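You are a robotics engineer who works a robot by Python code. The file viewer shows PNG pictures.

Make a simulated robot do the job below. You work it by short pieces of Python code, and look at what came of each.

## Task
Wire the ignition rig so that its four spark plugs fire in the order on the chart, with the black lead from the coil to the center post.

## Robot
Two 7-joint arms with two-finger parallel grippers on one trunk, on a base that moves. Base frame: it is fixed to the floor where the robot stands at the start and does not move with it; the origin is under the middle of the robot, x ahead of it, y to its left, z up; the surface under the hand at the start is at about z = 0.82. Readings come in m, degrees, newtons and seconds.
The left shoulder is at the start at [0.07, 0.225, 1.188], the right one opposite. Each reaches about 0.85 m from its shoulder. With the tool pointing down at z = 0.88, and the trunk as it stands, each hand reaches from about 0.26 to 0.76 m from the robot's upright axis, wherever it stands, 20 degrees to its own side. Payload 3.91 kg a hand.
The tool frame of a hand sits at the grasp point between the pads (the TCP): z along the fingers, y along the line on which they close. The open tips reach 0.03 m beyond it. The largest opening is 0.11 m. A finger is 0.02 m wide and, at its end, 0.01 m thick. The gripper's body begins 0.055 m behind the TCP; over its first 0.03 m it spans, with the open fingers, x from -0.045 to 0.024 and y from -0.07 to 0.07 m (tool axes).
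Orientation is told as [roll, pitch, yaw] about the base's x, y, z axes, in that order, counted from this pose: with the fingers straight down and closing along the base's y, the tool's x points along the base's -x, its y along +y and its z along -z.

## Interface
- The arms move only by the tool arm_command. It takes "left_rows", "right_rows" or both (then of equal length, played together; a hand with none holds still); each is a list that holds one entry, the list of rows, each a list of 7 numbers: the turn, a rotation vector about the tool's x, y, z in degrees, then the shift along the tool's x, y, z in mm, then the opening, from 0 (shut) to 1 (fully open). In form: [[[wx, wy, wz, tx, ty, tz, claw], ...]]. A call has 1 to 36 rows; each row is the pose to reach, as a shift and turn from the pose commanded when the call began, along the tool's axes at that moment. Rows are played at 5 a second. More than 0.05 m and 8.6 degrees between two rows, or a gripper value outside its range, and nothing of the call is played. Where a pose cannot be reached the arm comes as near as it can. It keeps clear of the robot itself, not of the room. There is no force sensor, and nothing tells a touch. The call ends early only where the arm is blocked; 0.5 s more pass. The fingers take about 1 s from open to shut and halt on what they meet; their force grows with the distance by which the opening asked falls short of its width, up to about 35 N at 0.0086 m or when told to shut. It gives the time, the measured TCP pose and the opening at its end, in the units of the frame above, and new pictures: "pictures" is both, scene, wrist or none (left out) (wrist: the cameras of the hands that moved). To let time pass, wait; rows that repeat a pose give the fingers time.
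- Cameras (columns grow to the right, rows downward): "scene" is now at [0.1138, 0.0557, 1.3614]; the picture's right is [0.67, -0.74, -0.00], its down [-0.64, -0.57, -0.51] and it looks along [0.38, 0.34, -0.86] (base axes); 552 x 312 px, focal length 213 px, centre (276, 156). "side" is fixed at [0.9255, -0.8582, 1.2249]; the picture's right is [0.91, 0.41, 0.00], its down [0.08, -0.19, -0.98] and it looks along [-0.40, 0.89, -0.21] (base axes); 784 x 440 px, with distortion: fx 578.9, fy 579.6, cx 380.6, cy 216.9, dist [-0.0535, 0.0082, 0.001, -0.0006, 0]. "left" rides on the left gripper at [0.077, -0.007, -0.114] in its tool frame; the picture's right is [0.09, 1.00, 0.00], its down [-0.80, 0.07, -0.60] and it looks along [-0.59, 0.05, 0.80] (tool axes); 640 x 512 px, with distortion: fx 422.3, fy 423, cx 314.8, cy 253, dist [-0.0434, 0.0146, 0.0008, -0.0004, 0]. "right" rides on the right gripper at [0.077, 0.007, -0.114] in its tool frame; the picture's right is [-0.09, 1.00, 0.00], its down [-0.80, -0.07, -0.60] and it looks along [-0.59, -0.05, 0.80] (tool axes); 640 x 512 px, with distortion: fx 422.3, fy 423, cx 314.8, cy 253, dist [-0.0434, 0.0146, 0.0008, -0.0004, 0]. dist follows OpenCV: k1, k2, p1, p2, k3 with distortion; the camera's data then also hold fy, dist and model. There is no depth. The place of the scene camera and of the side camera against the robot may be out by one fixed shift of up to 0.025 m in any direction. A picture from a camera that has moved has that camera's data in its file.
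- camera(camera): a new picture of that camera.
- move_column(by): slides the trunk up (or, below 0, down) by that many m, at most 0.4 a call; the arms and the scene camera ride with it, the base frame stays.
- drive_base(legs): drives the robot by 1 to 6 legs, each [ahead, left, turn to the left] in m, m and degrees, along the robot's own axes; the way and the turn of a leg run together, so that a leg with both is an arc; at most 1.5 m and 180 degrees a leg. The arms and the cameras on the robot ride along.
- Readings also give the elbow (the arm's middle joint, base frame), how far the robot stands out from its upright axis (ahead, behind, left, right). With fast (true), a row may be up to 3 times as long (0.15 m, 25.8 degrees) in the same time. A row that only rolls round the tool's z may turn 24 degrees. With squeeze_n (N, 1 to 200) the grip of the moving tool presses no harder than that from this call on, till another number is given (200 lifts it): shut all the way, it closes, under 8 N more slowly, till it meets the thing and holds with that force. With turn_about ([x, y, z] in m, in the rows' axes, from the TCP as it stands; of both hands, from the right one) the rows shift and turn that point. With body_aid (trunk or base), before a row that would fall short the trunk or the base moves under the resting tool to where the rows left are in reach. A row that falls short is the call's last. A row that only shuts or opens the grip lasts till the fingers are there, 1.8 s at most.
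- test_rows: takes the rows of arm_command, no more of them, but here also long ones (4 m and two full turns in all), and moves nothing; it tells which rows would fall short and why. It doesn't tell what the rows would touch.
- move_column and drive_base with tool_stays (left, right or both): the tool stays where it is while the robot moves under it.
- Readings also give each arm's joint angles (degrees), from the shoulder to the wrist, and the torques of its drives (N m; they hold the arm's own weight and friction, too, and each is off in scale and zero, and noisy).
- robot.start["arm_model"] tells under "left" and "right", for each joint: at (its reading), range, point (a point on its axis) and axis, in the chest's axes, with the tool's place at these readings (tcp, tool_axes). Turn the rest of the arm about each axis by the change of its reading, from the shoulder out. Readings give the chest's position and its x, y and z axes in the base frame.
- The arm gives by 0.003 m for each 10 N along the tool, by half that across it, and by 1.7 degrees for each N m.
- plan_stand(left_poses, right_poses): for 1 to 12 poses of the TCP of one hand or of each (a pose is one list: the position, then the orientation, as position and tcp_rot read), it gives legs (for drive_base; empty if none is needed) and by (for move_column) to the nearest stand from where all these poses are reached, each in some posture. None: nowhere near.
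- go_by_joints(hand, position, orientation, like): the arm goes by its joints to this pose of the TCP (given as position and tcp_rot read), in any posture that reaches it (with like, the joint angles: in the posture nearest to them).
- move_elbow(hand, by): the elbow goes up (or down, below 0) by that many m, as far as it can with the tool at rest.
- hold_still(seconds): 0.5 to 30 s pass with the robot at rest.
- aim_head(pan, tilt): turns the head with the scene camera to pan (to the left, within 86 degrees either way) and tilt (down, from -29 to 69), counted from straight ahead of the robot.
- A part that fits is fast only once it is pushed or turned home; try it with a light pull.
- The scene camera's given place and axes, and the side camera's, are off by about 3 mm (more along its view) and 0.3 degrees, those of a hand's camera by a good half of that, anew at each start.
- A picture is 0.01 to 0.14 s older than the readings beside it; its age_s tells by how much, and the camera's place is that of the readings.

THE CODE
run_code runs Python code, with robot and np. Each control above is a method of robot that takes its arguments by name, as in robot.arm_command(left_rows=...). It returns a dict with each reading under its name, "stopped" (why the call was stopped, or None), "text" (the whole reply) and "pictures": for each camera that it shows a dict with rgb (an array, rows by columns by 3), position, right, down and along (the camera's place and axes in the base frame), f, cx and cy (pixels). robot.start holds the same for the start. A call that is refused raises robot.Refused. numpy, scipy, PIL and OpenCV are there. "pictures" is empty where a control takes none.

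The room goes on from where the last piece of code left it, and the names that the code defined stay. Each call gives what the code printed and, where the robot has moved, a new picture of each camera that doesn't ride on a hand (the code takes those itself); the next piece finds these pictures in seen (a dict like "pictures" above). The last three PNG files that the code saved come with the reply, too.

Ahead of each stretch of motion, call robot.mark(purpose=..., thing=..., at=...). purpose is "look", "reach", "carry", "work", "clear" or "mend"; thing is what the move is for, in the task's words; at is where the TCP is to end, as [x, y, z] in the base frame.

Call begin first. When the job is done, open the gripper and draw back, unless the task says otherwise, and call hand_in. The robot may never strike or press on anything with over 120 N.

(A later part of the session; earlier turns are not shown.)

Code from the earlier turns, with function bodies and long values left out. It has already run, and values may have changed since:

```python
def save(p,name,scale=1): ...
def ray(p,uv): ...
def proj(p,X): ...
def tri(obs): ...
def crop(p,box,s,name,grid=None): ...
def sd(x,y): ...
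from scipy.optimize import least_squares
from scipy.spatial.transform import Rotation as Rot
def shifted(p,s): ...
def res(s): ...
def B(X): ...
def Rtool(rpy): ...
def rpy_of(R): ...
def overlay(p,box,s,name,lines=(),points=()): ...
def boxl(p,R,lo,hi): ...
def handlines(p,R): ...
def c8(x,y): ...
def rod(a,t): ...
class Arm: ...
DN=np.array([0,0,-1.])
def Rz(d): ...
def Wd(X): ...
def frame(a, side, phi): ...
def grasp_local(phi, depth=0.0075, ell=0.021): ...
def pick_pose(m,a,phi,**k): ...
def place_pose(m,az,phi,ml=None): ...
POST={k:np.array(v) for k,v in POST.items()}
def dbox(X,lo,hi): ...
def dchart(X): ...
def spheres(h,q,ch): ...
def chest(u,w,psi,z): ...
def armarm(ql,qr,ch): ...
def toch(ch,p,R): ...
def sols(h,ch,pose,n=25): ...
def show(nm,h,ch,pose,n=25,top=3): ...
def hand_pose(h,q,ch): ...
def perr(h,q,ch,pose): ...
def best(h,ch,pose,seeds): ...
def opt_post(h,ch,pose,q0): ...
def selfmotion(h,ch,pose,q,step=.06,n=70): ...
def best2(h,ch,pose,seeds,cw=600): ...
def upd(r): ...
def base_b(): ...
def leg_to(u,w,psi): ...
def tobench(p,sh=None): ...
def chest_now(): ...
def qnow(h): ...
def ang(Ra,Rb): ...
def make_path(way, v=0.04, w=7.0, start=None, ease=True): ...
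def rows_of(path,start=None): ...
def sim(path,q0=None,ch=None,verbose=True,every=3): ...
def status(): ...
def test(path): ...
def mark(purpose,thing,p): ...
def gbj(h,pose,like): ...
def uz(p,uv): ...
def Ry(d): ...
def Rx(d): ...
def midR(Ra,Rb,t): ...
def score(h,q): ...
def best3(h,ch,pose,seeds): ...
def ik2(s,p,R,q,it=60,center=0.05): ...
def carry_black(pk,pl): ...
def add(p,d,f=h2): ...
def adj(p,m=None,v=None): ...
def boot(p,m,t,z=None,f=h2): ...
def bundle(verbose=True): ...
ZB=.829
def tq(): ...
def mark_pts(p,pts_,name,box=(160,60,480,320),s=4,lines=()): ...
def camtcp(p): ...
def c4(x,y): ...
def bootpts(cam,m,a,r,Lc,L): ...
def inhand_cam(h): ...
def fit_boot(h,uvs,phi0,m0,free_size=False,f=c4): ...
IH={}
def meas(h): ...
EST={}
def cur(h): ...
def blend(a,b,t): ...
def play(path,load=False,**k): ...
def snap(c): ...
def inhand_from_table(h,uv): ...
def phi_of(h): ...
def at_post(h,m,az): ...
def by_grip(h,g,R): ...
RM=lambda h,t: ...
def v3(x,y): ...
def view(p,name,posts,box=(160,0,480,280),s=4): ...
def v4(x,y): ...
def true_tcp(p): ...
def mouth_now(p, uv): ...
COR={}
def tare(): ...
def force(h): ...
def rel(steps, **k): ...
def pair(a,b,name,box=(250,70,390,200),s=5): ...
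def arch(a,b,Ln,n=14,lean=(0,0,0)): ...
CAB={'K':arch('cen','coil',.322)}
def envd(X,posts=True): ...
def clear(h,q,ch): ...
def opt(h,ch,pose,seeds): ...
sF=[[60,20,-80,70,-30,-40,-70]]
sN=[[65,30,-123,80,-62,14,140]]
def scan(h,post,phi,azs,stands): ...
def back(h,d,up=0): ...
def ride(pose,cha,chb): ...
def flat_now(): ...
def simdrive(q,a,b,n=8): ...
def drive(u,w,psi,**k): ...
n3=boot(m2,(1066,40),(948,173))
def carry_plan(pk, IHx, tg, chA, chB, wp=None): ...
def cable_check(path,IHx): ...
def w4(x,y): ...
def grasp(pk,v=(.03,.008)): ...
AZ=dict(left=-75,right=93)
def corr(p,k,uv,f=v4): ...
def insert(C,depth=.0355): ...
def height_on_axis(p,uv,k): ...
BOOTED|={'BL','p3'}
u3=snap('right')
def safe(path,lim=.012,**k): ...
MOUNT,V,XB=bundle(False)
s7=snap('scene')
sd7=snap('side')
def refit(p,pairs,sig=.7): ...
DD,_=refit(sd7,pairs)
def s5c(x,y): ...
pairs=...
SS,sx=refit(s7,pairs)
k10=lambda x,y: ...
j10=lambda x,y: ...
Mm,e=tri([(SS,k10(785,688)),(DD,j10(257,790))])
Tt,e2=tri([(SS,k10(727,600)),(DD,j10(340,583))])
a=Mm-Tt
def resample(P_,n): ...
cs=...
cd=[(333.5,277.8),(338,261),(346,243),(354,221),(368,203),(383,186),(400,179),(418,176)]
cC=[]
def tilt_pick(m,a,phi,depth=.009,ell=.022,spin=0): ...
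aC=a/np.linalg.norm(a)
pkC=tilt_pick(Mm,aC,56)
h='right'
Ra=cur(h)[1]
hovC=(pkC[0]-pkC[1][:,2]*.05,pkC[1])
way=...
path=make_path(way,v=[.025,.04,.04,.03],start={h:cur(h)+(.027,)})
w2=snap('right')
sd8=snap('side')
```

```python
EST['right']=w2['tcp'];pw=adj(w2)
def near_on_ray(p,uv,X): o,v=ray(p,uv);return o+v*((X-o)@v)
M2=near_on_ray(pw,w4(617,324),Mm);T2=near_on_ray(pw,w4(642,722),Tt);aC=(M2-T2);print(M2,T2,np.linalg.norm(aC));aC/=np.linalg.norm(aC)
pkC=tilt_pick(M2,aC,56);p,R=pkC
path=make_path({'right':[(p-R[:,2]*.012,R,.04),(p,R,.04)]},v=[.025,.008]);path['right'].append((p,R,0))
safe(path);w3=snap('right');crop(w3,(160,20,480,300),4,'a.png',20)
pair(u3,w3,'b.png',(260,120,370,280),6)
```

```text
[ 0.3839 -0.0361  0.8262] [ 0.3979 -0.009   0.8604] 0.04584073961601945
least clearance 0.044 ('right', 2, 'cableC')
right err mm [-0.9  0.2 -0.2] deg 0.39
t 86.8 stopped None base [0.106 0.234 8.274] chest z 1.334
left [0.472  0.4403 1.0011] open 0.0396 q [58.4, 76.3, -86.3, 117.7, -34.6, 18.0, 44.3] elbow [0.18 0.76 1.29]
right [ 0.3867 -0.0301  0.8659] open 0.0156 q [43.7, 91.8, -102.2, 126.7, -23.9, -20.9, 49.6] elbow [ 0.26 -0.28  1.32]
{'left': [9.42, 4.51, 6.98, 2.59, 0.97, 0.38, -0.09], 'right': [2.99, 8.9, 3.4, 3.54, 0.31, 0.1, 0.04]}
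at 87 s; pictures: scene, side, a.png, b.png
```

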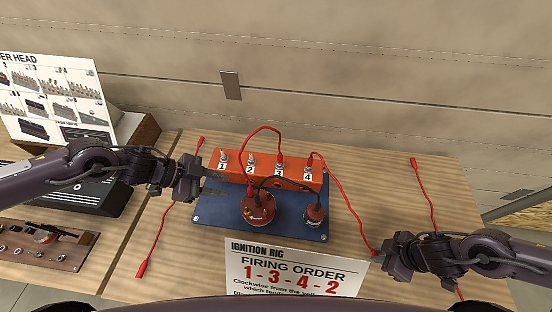

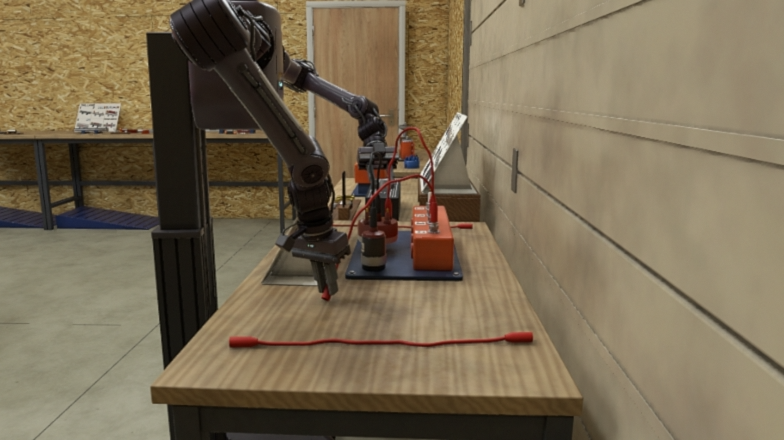

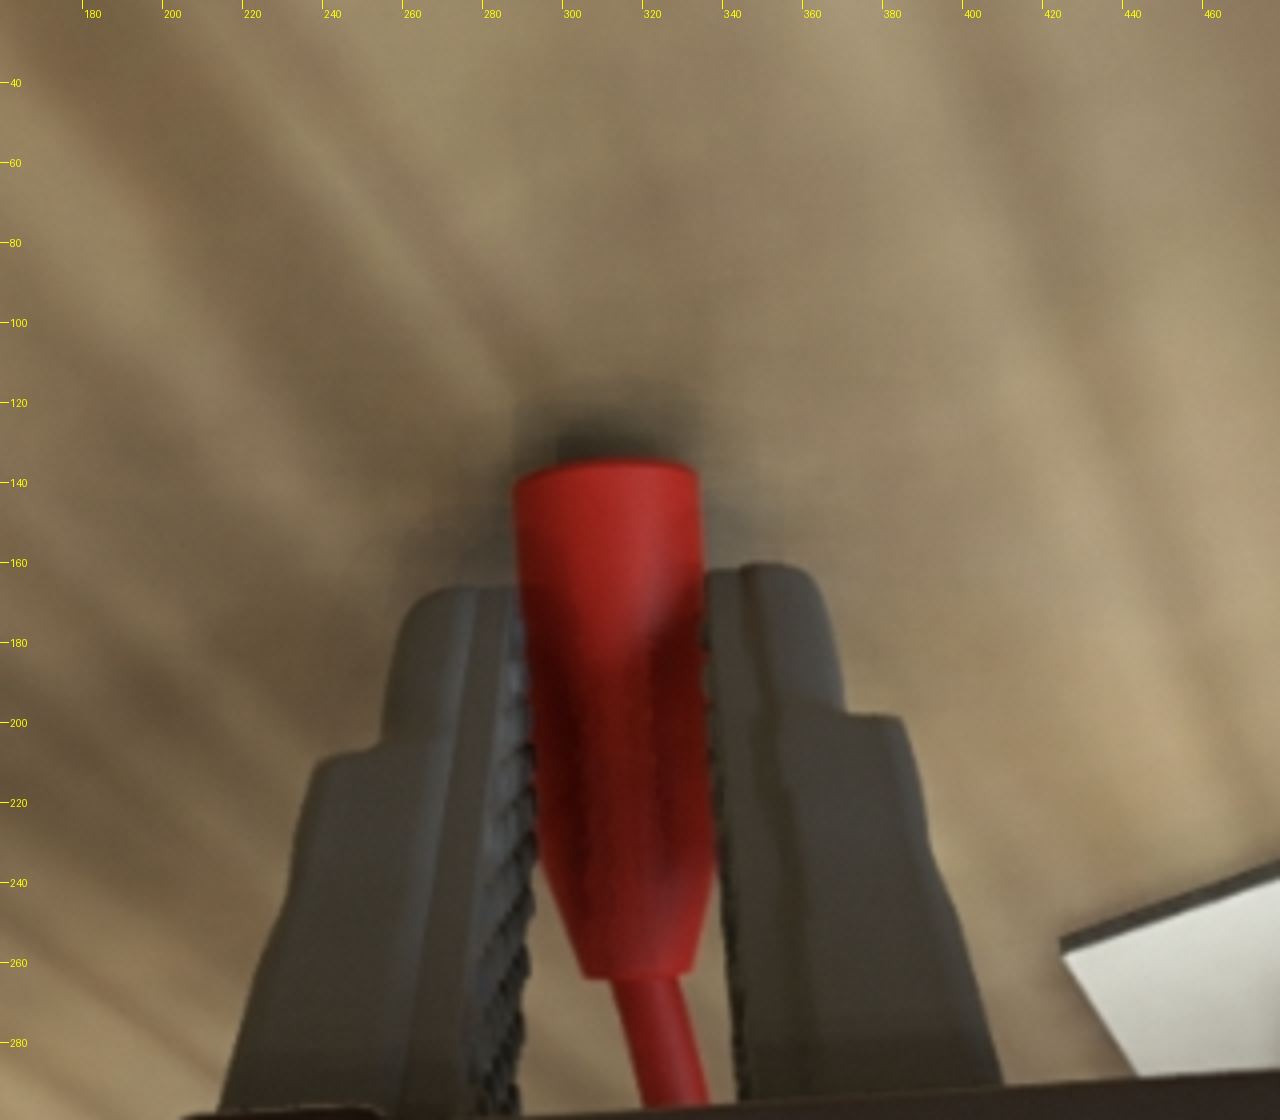

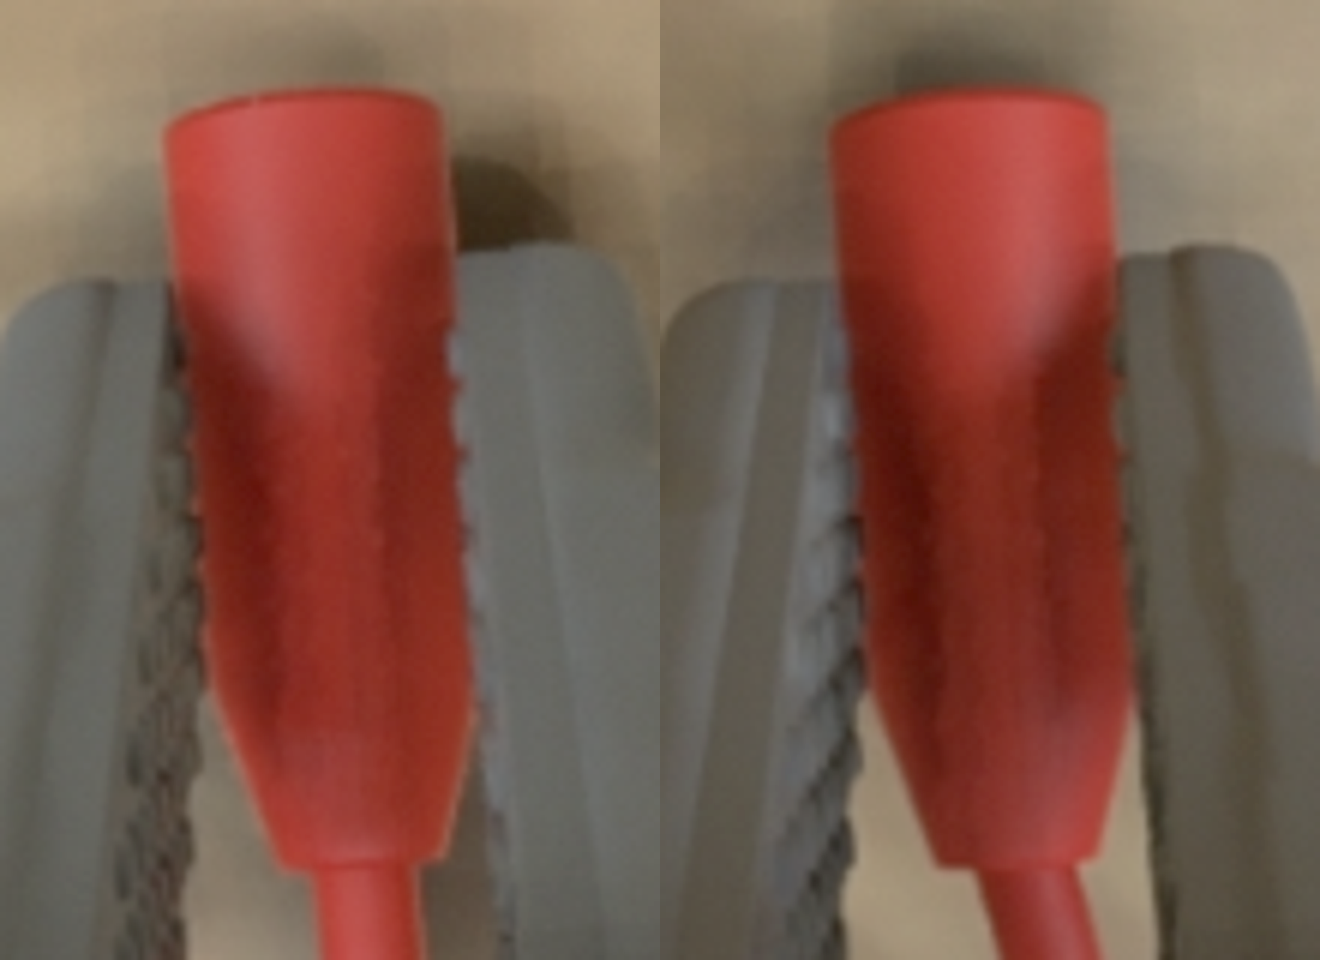

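```python
h='right';pp,RR=cur(h);ml=RR.T@(M2-pp);print(ml,IH[h],RR.T@aC)
IH[h]=((ml+IH[h][0])/2,IH[h][1]);IH[h]=(mouth_now(w3,w4(604,480)),IH[h][1]);print(IH[h])
del CAB['C'];CAB['C0']=resample([POST['p4']+[0,0,.02],POST['p4']+[0,0,.09]],8)
AZ[h]=104;fin=at_post(h,POST['BR']+[0,0,.011],104);Ra=cur(h)[1]
way={h:[by_grip(h,[.395,-.025,.875],midR(Ra,fin[1],.1))+(0,),by_grip(h,[.465,.03,.965],midR(Ra,fin[1],.6))+(0,),at_post(h,[.507,.13,.98],102)+(0,),at_post(h,[.505,.235,.975],103)+(0,),at_post(h,POST['BR']+[.002,-.012,.022],104)+(0,),fin+(0,)]}
path=make_path(way,v=[.025,.035,.035,.03,.025,.012]);sim(path,every=1)
test({h:path[h]+[at_post(h,POST['BR']-[0,0,.035],104)+(0,)]})
```

```text
[ 0.0162 -0.0002  0.0368] (array([ 0.0161, -0.0001,  0.0378]), array([ 0.8297, -0.    ,  0.5582])) [0.8294 0.0023 0.5587]
(array([0.0164, 0.0001, 0.0374]), array([ 0.8297, -0.    ,  0.5582]))
 0 r [  44   94 -100  128  -26  -18   49] e0 0.070 chart aa 0.474
 1 r [ 45  98 -97 129 -28 -10  46] e0 0.077 chart aa 0.477
 2 r [ 46 101 -93 129 -31  -1  43] e0 0.082 chart aa 0.477
 3 r [ 48 100 -89 127 -35   7  41] e0 0.086 chart aa 0.472
 4 r [ 50  98 -85 125 -39  15  39] e0 0.094 chart aa 0.464
 5 r [ 51  94 -83 121 -41  21  37] e0 0.105 chart aa 0.456
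 6 r [ 52  89 -81 118 -43  27  35] e0 0.113 chart aa 0.439
 7 r [ 54  83 -79 114 -44  31  34] e0 0.111 coilb aa 0.413
 8 r [ 54  77 -79 111 -43  34  32] e0 0.109 cableK aa 0.387
 9 r [ 54  73 -78 111 -42  31  34] e0 0.079 cableK aa 0.357
10 r [ 54  69 -78 112 -42  27  37] e0 0.050 cableK aa 0.327
11 r [ 54  64 -78 111 -42  24  39] e0 0.022 cableK aa 0.297
12 r [ 54  60 -78 110 -41  21  40] e0 -0.002 cableK aa 0.270
13 r [ 54  55 -78 109 -41  17  41] e0 -0.012 cableK aa 0.242
14 r [ 53  51 -79 108 -41  15  42] e0 -0.007 cableK aa 0.221
15 r [ 53  49 -79 107 -40  14  41] e0 0.003 cableK aa 0.210
16 r [ 52  49 -79 106 -40  14  41] e0 0.007 cableK aa 0.208
N 17 {'left': (9, ''), 'right': (np.float64(-0.012), 'cableK', 13)} armarm 0.208
every row is in reach
at 87 s; pictures: scene, side
```

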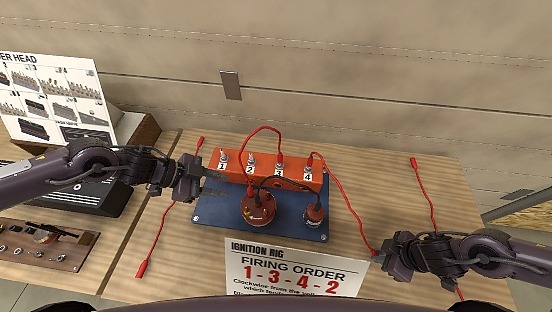

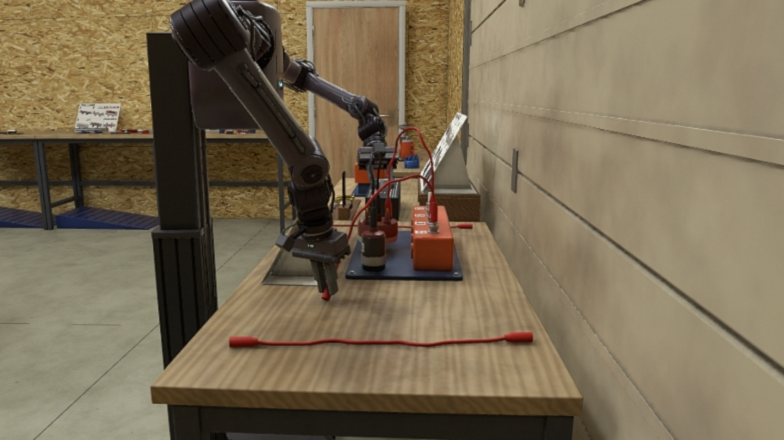

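```python
way={h:[by_grip(h,[.395,-.025,.875],midR(Ra,fin[1],.1))+(0,),by_grip(h,[.465,.03,.965],midR(Ra,fin[1],.6))+(0,),at_post(h,[.515,.13,.975],100)+(0,),at_post(h,[.52,.19,.97],100)+(0,)]}
mark('carry','red lead for plug 4',fin[0]);safe(make_path(way,v=[.025,.035,.035,.03]),0)
x2=snap('right');s9=snap('scene');crop(s9,(180,80,440,290),5,'a.png');save(x2,'b.png',2)
```

```text
least clearance 0.049 ('right', 10, 'cableK')
right err mm [-1.6 -0.9  2.5] deg 0.13
t 89.5 stopped None base [0.106 0.234 8.274] chest z 1.335
left [0.472  0.4403 1.0011] open 0.0396 q [58.4, 76.4, -86.4, 117.8, -34.5, 18.0, 44.2] elbow [0.18 0.76 1.29]
right [0.5234 0.1682 1.0053] open 0.0155 q [57.7, 69.4, -84.2, 111.3, -36.8, 26.8, 38.9] elbow [ 0.35 -0.23  1.27]
{'left': [9.11, 5.32, 6.89, 2.95, 1.02, 0.37, -0.13], 'right': [9.24, 5.89, 7.71, 2.8, 1.22, 0.68, 0.04]}
at 90 s; pictures: scene, side, a.png, b.png
```

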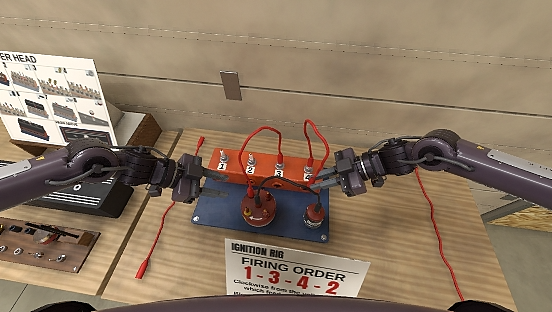

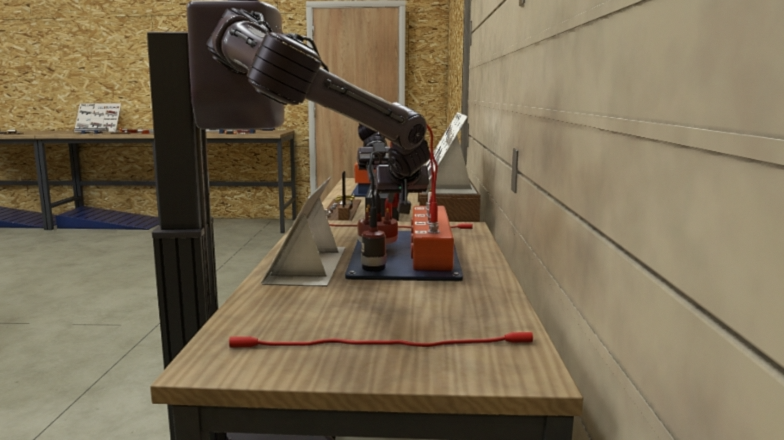

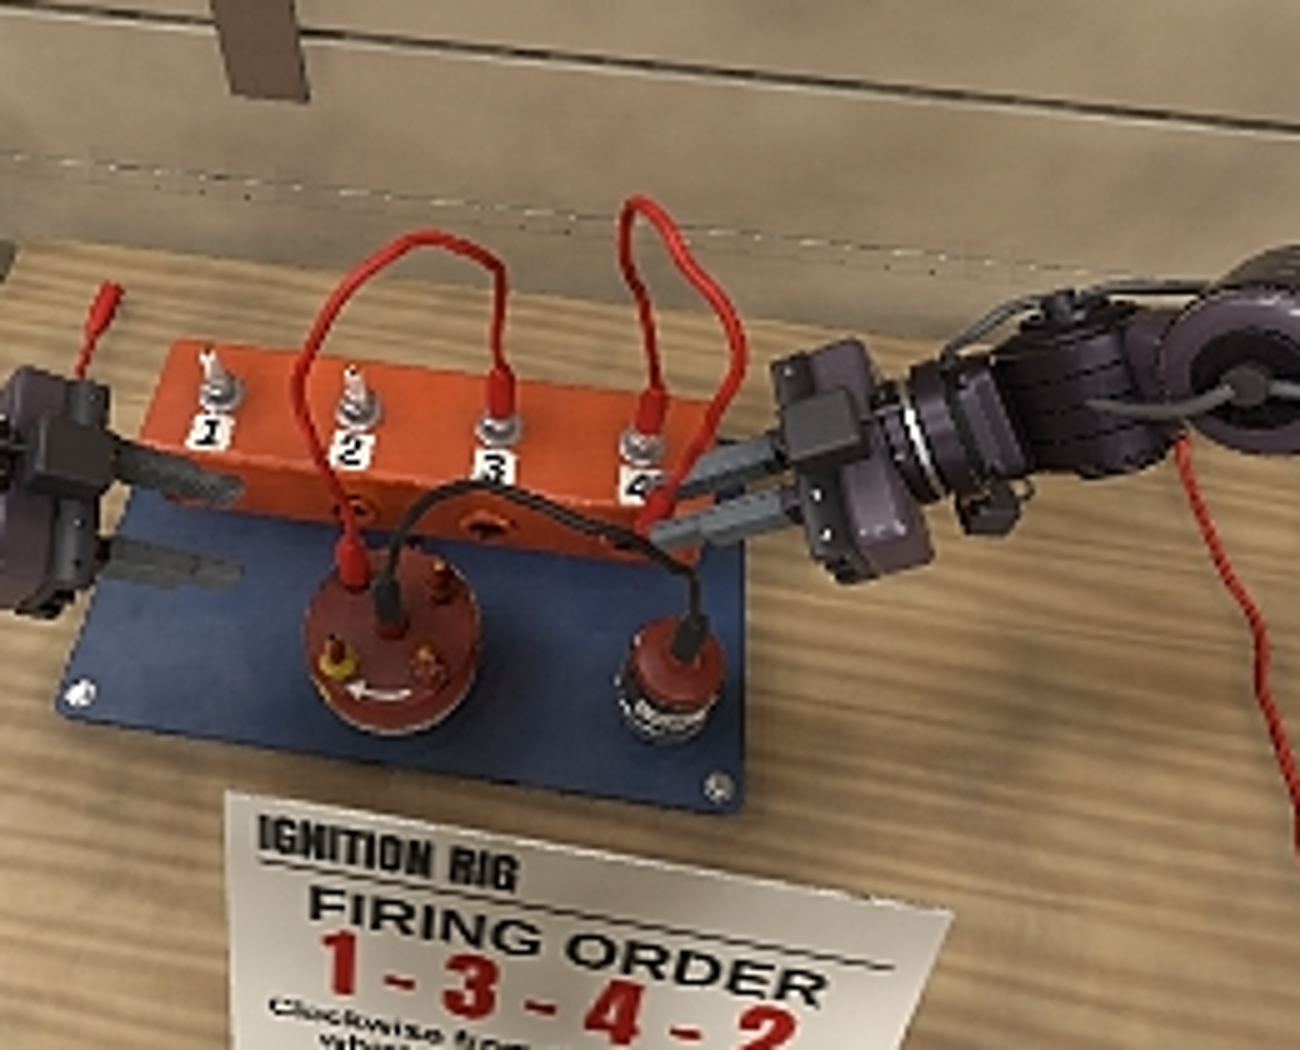

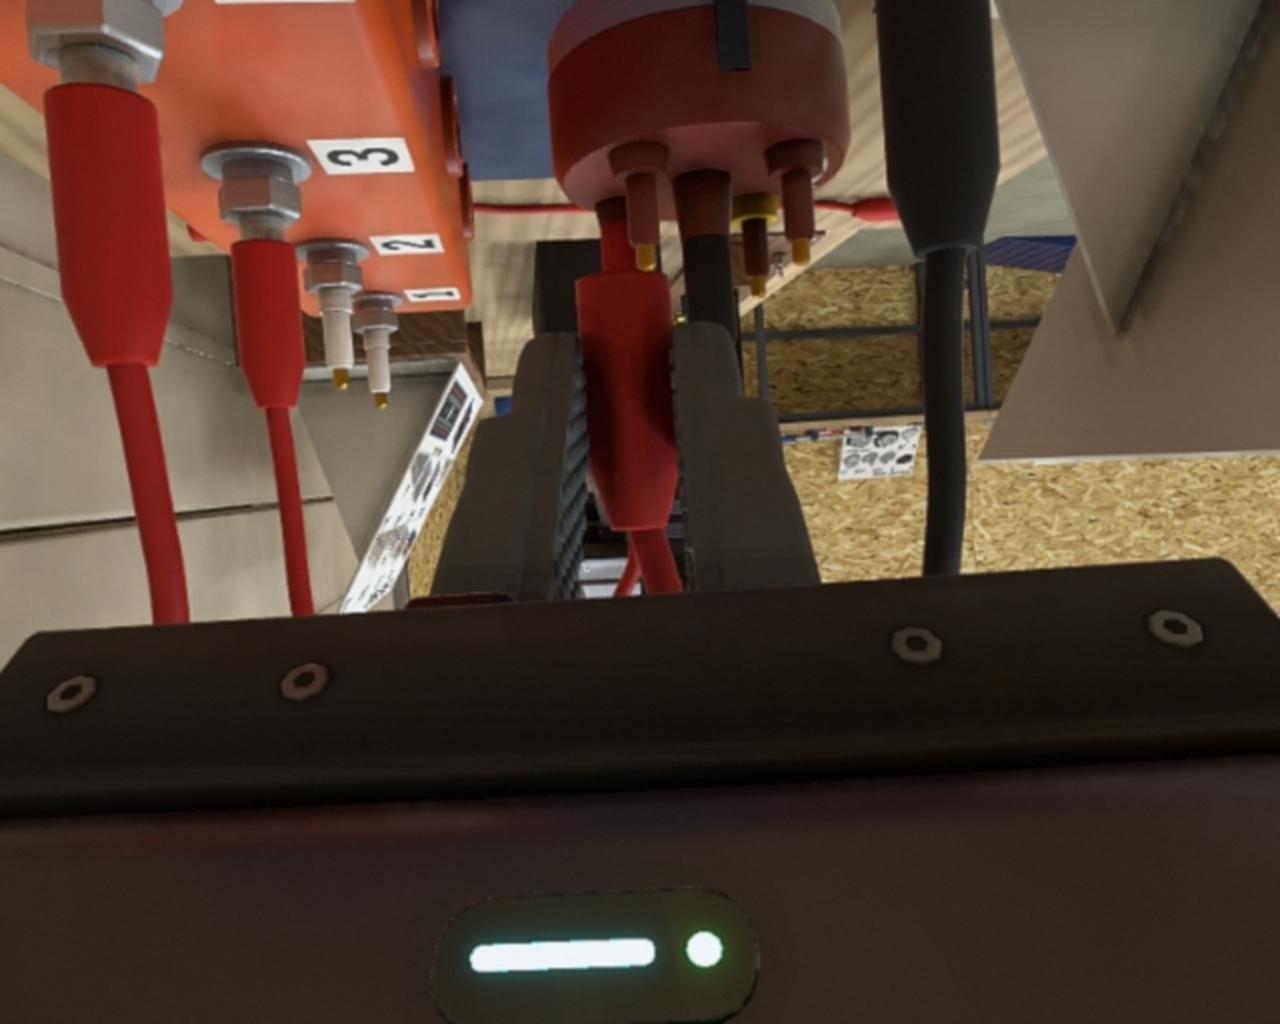

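```python
add(x2,dict(BR=(646,263),FR=(800,256),FL=(758,290),p2=(341,383),p1=(381,403)))
MOUNT,V,XB=bundle(False)
for k in POST: POST[k]=XB[k].copy()
EST[h]=blend(cur(h),true_tcp(x2),.7)
fin=at_post(h,POST['BR']+[0,0,.010],105)
way={h:[at_post(h,[.516,.265,.957],101)+(0,),fin+(0,)]}
safe(make_path(way,v=[.025,.014]),-.008)
y1=snap('left');y2=snap('right');view(y2,'a.png',['BR','FR','FL','p2','p1']);mark_pts(y1,[POST['BR'],cur(h)[0]+cur(h)[1]@IH[h][0]],'b.png',(180,80,400,280),5)
s9=snap('scene');crop(s9,(180,80,440,290),5,'c.png')
```

```text
least clearance -0.002 ('right', 2, 'cableK')
right err mm [ 1.4  1.2 -0.6] deg 0.2
t 91.3 stopped None base [0.106 0.234 8.274] chest z 1.333
left [0.472  0.4403 1.0011] open 0.0396 q [58.5, 76.5, -86.3, 118.0, -34.6, 18.0, 44.3] elbow [0.18 0.76 1.29]
right [0.5003 0.2878 0.9856] open 0.0155 q [58.0, 49.5, -86.8, 106.5, -35.6, 16.2, 42.5] elbow [ 0.42 -0.16  1.22]
{'left': [9.12, 4.61, 6.99, 2.39, 0.98, 0.4, -0.14], 'right': [11.28, 2.63, 7.7, 3.58, 1.38, 0.52, 0.04]}
at 91 s; pictures: scene, side, a.png, b.png, c.png
```

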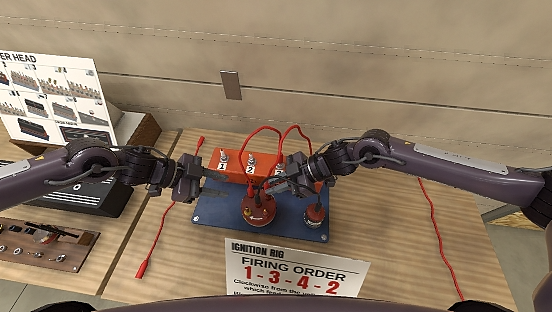

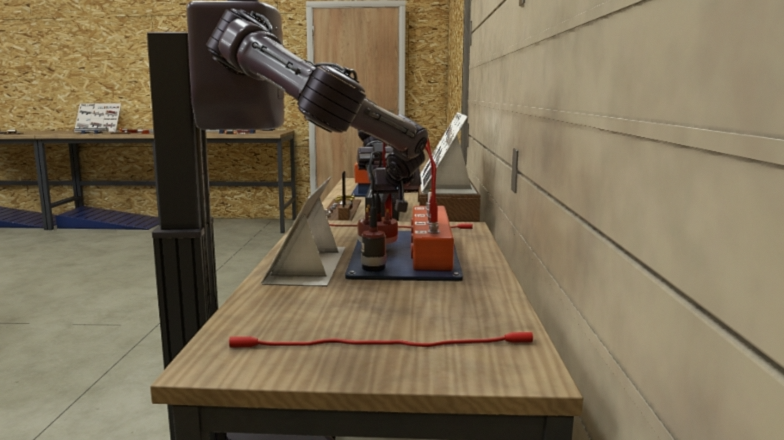

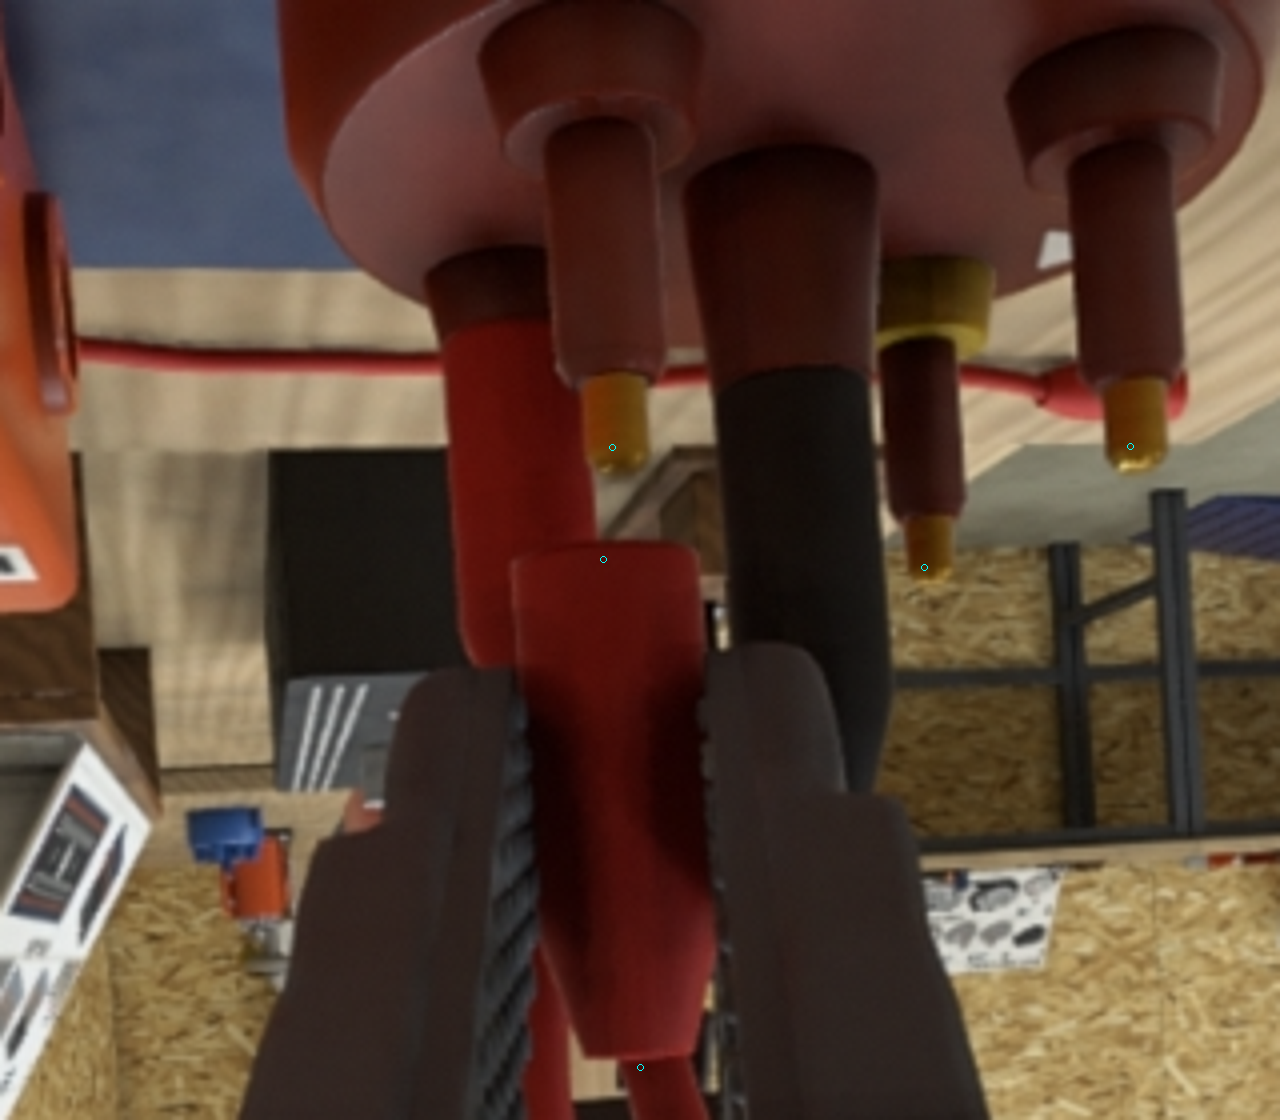

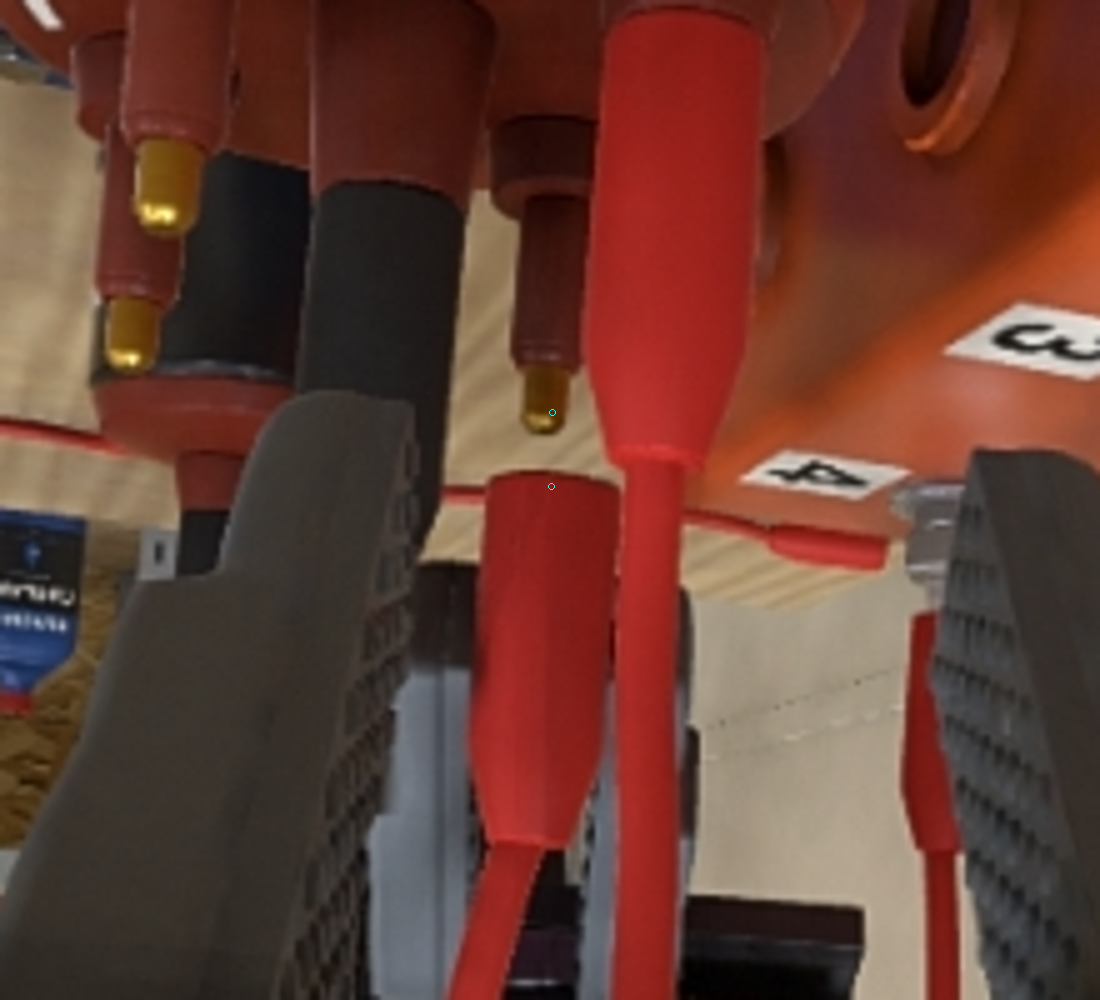

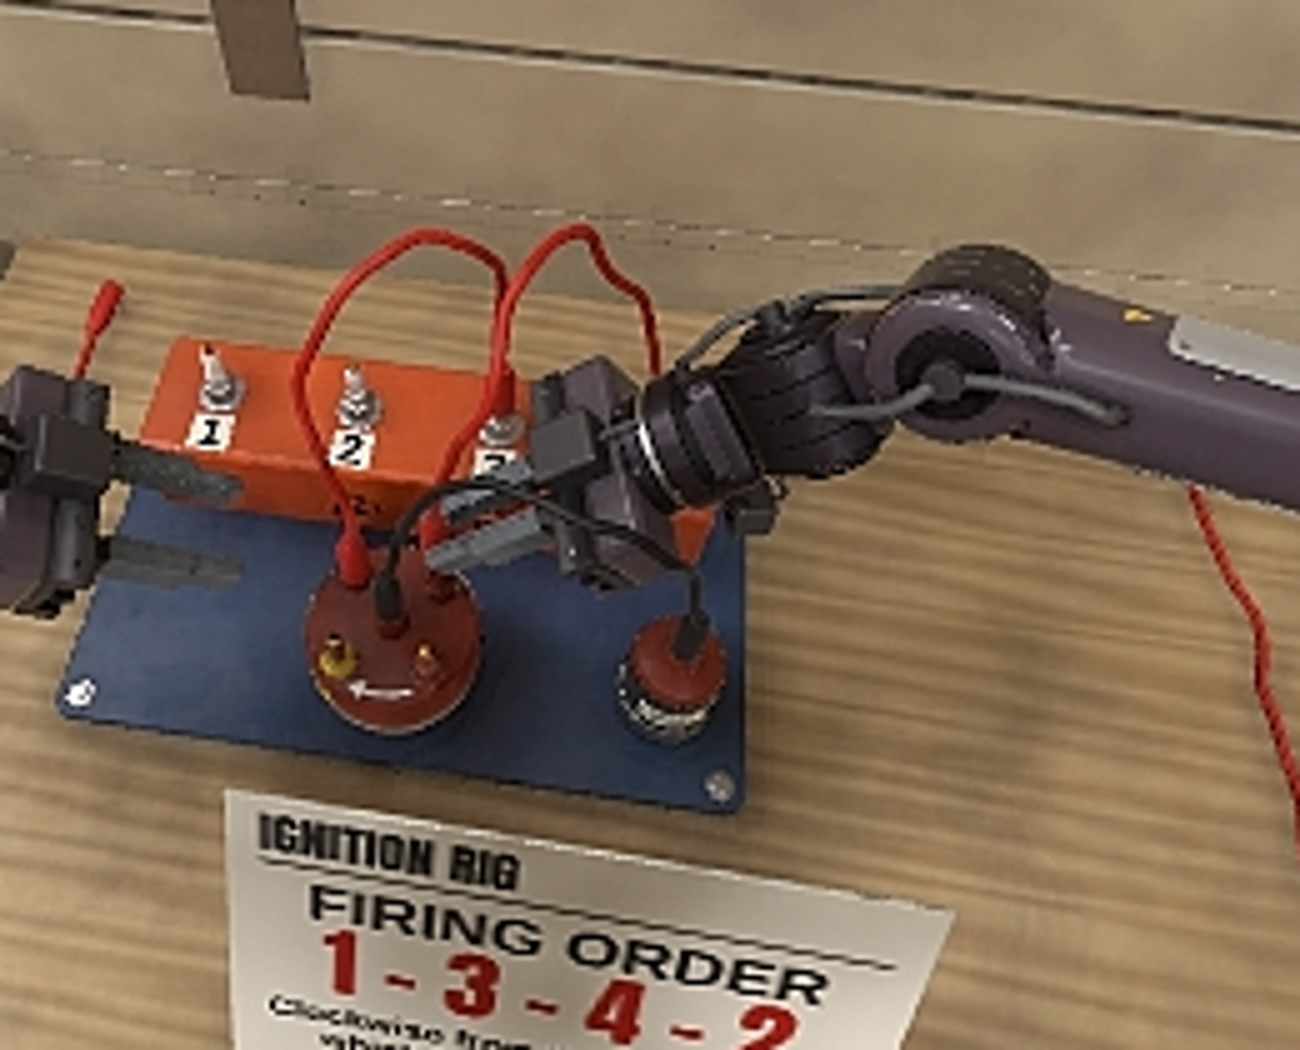

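```python
add(y2,dict(BR=(616,443),FR=(1136,441),FL=(929,560)),v4)
MOUNT,V,XB=bundle(False)
for k in POST: POST[k]=XB[k].copy()
corr(y2,'BR',(604,559))
def ahead(az): return np.array([np.cos(np.radians(az)),np.sin(np.radians(az)),0])
c=COR['right']-.0007*ahead(105);assert np.linalg.norm(c[:2])<.004
mark('work','red lead boot onto back-right post',cur('right')[0]-[0,0,.04])
insert(dict(right=c),.036)
y3=snap('right');y4=snap('left');pair(y3,y4,'a.png',(240,70,380,200))
```

```text
right post-mouth mm [ -1.7  -1.  -10.4] axis [ 0.0005  0.0027 -1.    ] ml shift [ 0.1 -0.   0. ] view shift [0.3 0.2 0.3]
right err mm [0.5 0.2 8. ] deg 1.28
t 93.1 stopped None base [0.106 0.234 8.274] chest z 1.333
left [0.472  0.4403 1.0011] open 0.0396 q [58.5, 76.3, -86.3, 117.7, -34.6, 18.0, 44.3] elbow [0.18 0.76 1.29]
right [0.4987 0.2862 0.9392] open 0.0155 q [54.4, 47.2, -88.4, 100.6, -32.9, 18.2, 37.3] elbow [ 0.42 -0.16  1.21]
{'left': [9.38, 4.38, 7.06, 2.26, 0.99, 0.38, -0.12], 'right': [6.67, 3.79, 1.83, -1.33, -0.66, -2.19, -0.1]}
right force by hand N [  1.9   2.7 -19.8]
at 93 s; pictures: scene, side, a.png
```

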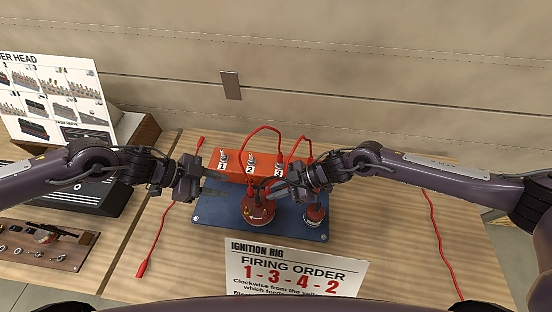

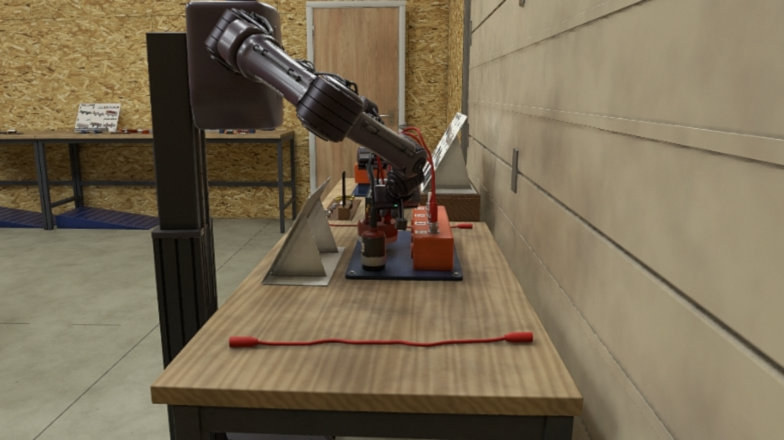

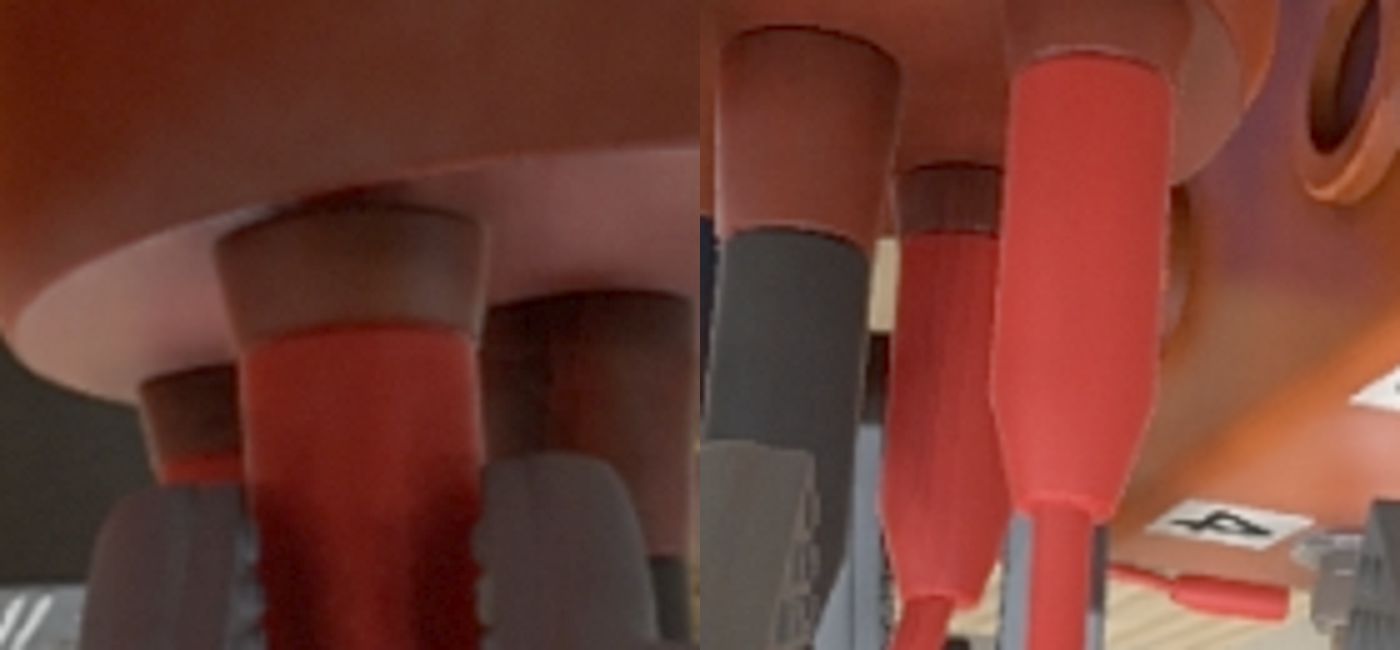

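```python
rel(dict(right=[([0,0,.005],0),([0,0,.0097],0)]),load=True);force('right')
y5=snap('right');pair(y3,y5,'a.png',(240,70,380,200))
del CAB['C0'];CAB['C']=arch('BR','p4',.425);BOOTED.add('BR')
a3=np.array([np.cos(np.radians(4)),np.sin(np.radians(4)),0])
out=[]
for psi in(-15,-22,-30):
  for w in(-.07,-.04,0):
    for u in(.06,.085,.11):
      ch=chest(u,w,psi,1.333)
      f=opt('left',ch,pick_pose([.763,-.206,ZB],a3,52),sF);n=opt('right',ch,pick_pose(*n3,58),sN)
      if f and n: out.append((round(min(f[0],n[0])),psi,u,w,round(np.hypot(.19-u,.36+w)-.265,3),round(f[0]),f[2][1],round(f[2][0],3),round(n[0]),round(armarm(f[1],n[1],ch),3),np.degrees(f[1]).round(),np.degrees(n[1]).round()))
for o in sorted(out,key=lambda o:-o[0])[:10]: print(*o)
stands=[(.11,.25,0,1.333),(.08,.3,5,1.333),(.08,.35,8,1.333),(.08,.42,8,1.333)]
scan('right','FR',58,(74,78,82),stands);scan('left','p2',52,(-90,-75),stands)
for st in stands:
    ch=chest(*st);f=opt('left',ch,pick_pose([.757,.645,ZB],[1,0,0],56),sF);n=opt('left',ch,tilt_pick(np.array([.33,.61,.826]),np.array([-.62,.25,-.74]),56),[[50,80,-100,125,-40,-10,100]])
    print(st,[None if x is None else (round(x[0]),x[2][1],np.degrees(x[1]).round()) for x in(f,n)])
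```

```text
right err mm [ 0.6  0.6 -1.4] deg 0.29
t 93.7 stopped None base [0.106 0.234 8.274] chest z 1.332
left [0.472  0.4403 1.0011] open 0.0396 q [58.5, 76.4, -86.3, 117.8, -34.7, 18.0, 44.3] elbow [0.18 0.76 1.29]
right [0.4987 0.2862 0.9489] open 0.0155 q [54.7, 47.4, -88.3, 101.4, -33.6, 17.2, 38.0] elbow [ 0.42 -0.16  1.21]
{'left': [9.83, 5.39, 7.21, 2.94, 1.03, 0.3, -0.06], 'right': [12.63, 2.89, 8.51, 3.35, 1.63, 0.09, 0.09]}
right force by hand N [ 1.8  0.4 -0.2]
14 -15 0.085 -0.07 0.043 23 table 0.057 14 0.096 [ 55.   0. -81.  40. -26. -51. -67.] [  76.   17. -124.   96.  -70.   10.  148.]
14 -15 0.11 -0.07 0.036 27 table 0.057 14 0.107 [ 53.   4. -81.  48. -28. -56. -64.] [  74.   19. -124.  101.  -70.    6.  150.]
14 -15 0.11 -0.04 0.065 20 table 0.057 14 0.101 [ 54.  -3. -81.  39. -25. -54. -67.] [  75.   24. -125.  102.  -70.    6.  146.]
13 -15 0.06 -0.07 0.053 19 table 0.057 13 0.081 [ 56.  -4. -78.  29. -22. -47. -74.] [  77.   15. -124.   92.  -71.   13.  145.]
13 -15 0.085 -0.04 0.072 15 table 0.057 13 0.087 [ 55.  -8. -78.  29. -21. -50. -74.] [  77.   22. -125.   97.  -71.    9.  144.]
13 -22 0.085 -0.07 0.043 33 table 0.057 13 0.11 [ 53.  13. -79.  52. -30. -55. -61.] [  77.    8. -126.   91.  -71.   13.  144.]
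13 -22 0.11 -0.07 0.036 29 table 0.057 13 0.118 [ 52.  15. -79.  58. -31. -59. -58.] [  76.   10. -125.   96.  -71.   10.  147.]
13 -22 0.085 -0.04 0.072 29 table 0.057 13 0.105 [ 54.   6. -79.  43. -28. -54. -63.] [  78.   12. -127.   92.  -71.   13.  141.]
13 -22 0.11 -0.04 0.065 30 table 0.057 13 0.116 [ 53.   8. -79.  51. -30. -58. -59.] [  77.   15. -126.   97.  -71.    9.  143.]
13 -22 0.085 0 0.11 18 table 0.057 13 0.094 [ 55.  -5. -76.  28. -22. -52. -70.] [  79.   17. -128.   92.  -71.   12.  136.]
FR right (0.11, 0.25, 0, 1.333):  az74:m27/6chart az78:m27/14coil az82:m31/7cableK
FR right (0.08, 0.3, 5, 1.333):  az74:m24/6chart az78:m28/14coil az82:m30/7cableK
FR right (0.08, 0.35, 8, 1.333):  az74:m22/5chart az78:m25/14coil az82:m25/7cableK
FR right (0.08, 0.42, 8, 1.333):  az74:m23/5chart az78:m26/14coil az82:m27/7cableK
p2 left (0.11, 0.25, 0, 1.333):  az-90:m35/25p1 az-75:m40/26p1
p2 left (0.08, 0.3, 5, 1.333):  az-90:m31/25p1 az-75:m42/26p1
p2 left (0.08, 0.35, 8, 1.333):  az-90:m31/25p1 az-75:m43/26p1
p2 left (0.08, 0.42, 8, 1.333):  az-90:m32/25p1 az-75:m44/26p1
(0.11, 0.25, 0, 1.333) [(44, 'stand', array([ 53.,  53., -84.,  65., -25., -12., -88.])), (19, 'table', array([  37.,   98., -101.,  125.,  -15.,  -22.,   74.]))]
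(0.08, 0.3, 5, 1.333) [(44, 'stand', array([ 58.,  36., -85.,  54., -28., -15., -90.])), (19, 'table', array([ 43.,  83., -96., 125., -30., -30.,  83.]))]
(0.08, 0.35, 8, 1.333) [(44, 'stand', array([ 59.,  28., -86.,  53., -29., -19., -88.])), (19, 'table', array([ 45.,  72., -95., 125., -36., -38.,  91.]))]
(0.08, 0.42, 8, 1.333) [(44, 'stand', array([ 58.,  22., -86.,  54., -30., -26., -85.])), (19, 'chest', array([ 45.,  59., -95., 125., -44., -47., 103.]))]
at 94 s; pictures: scene, side, a.png
```

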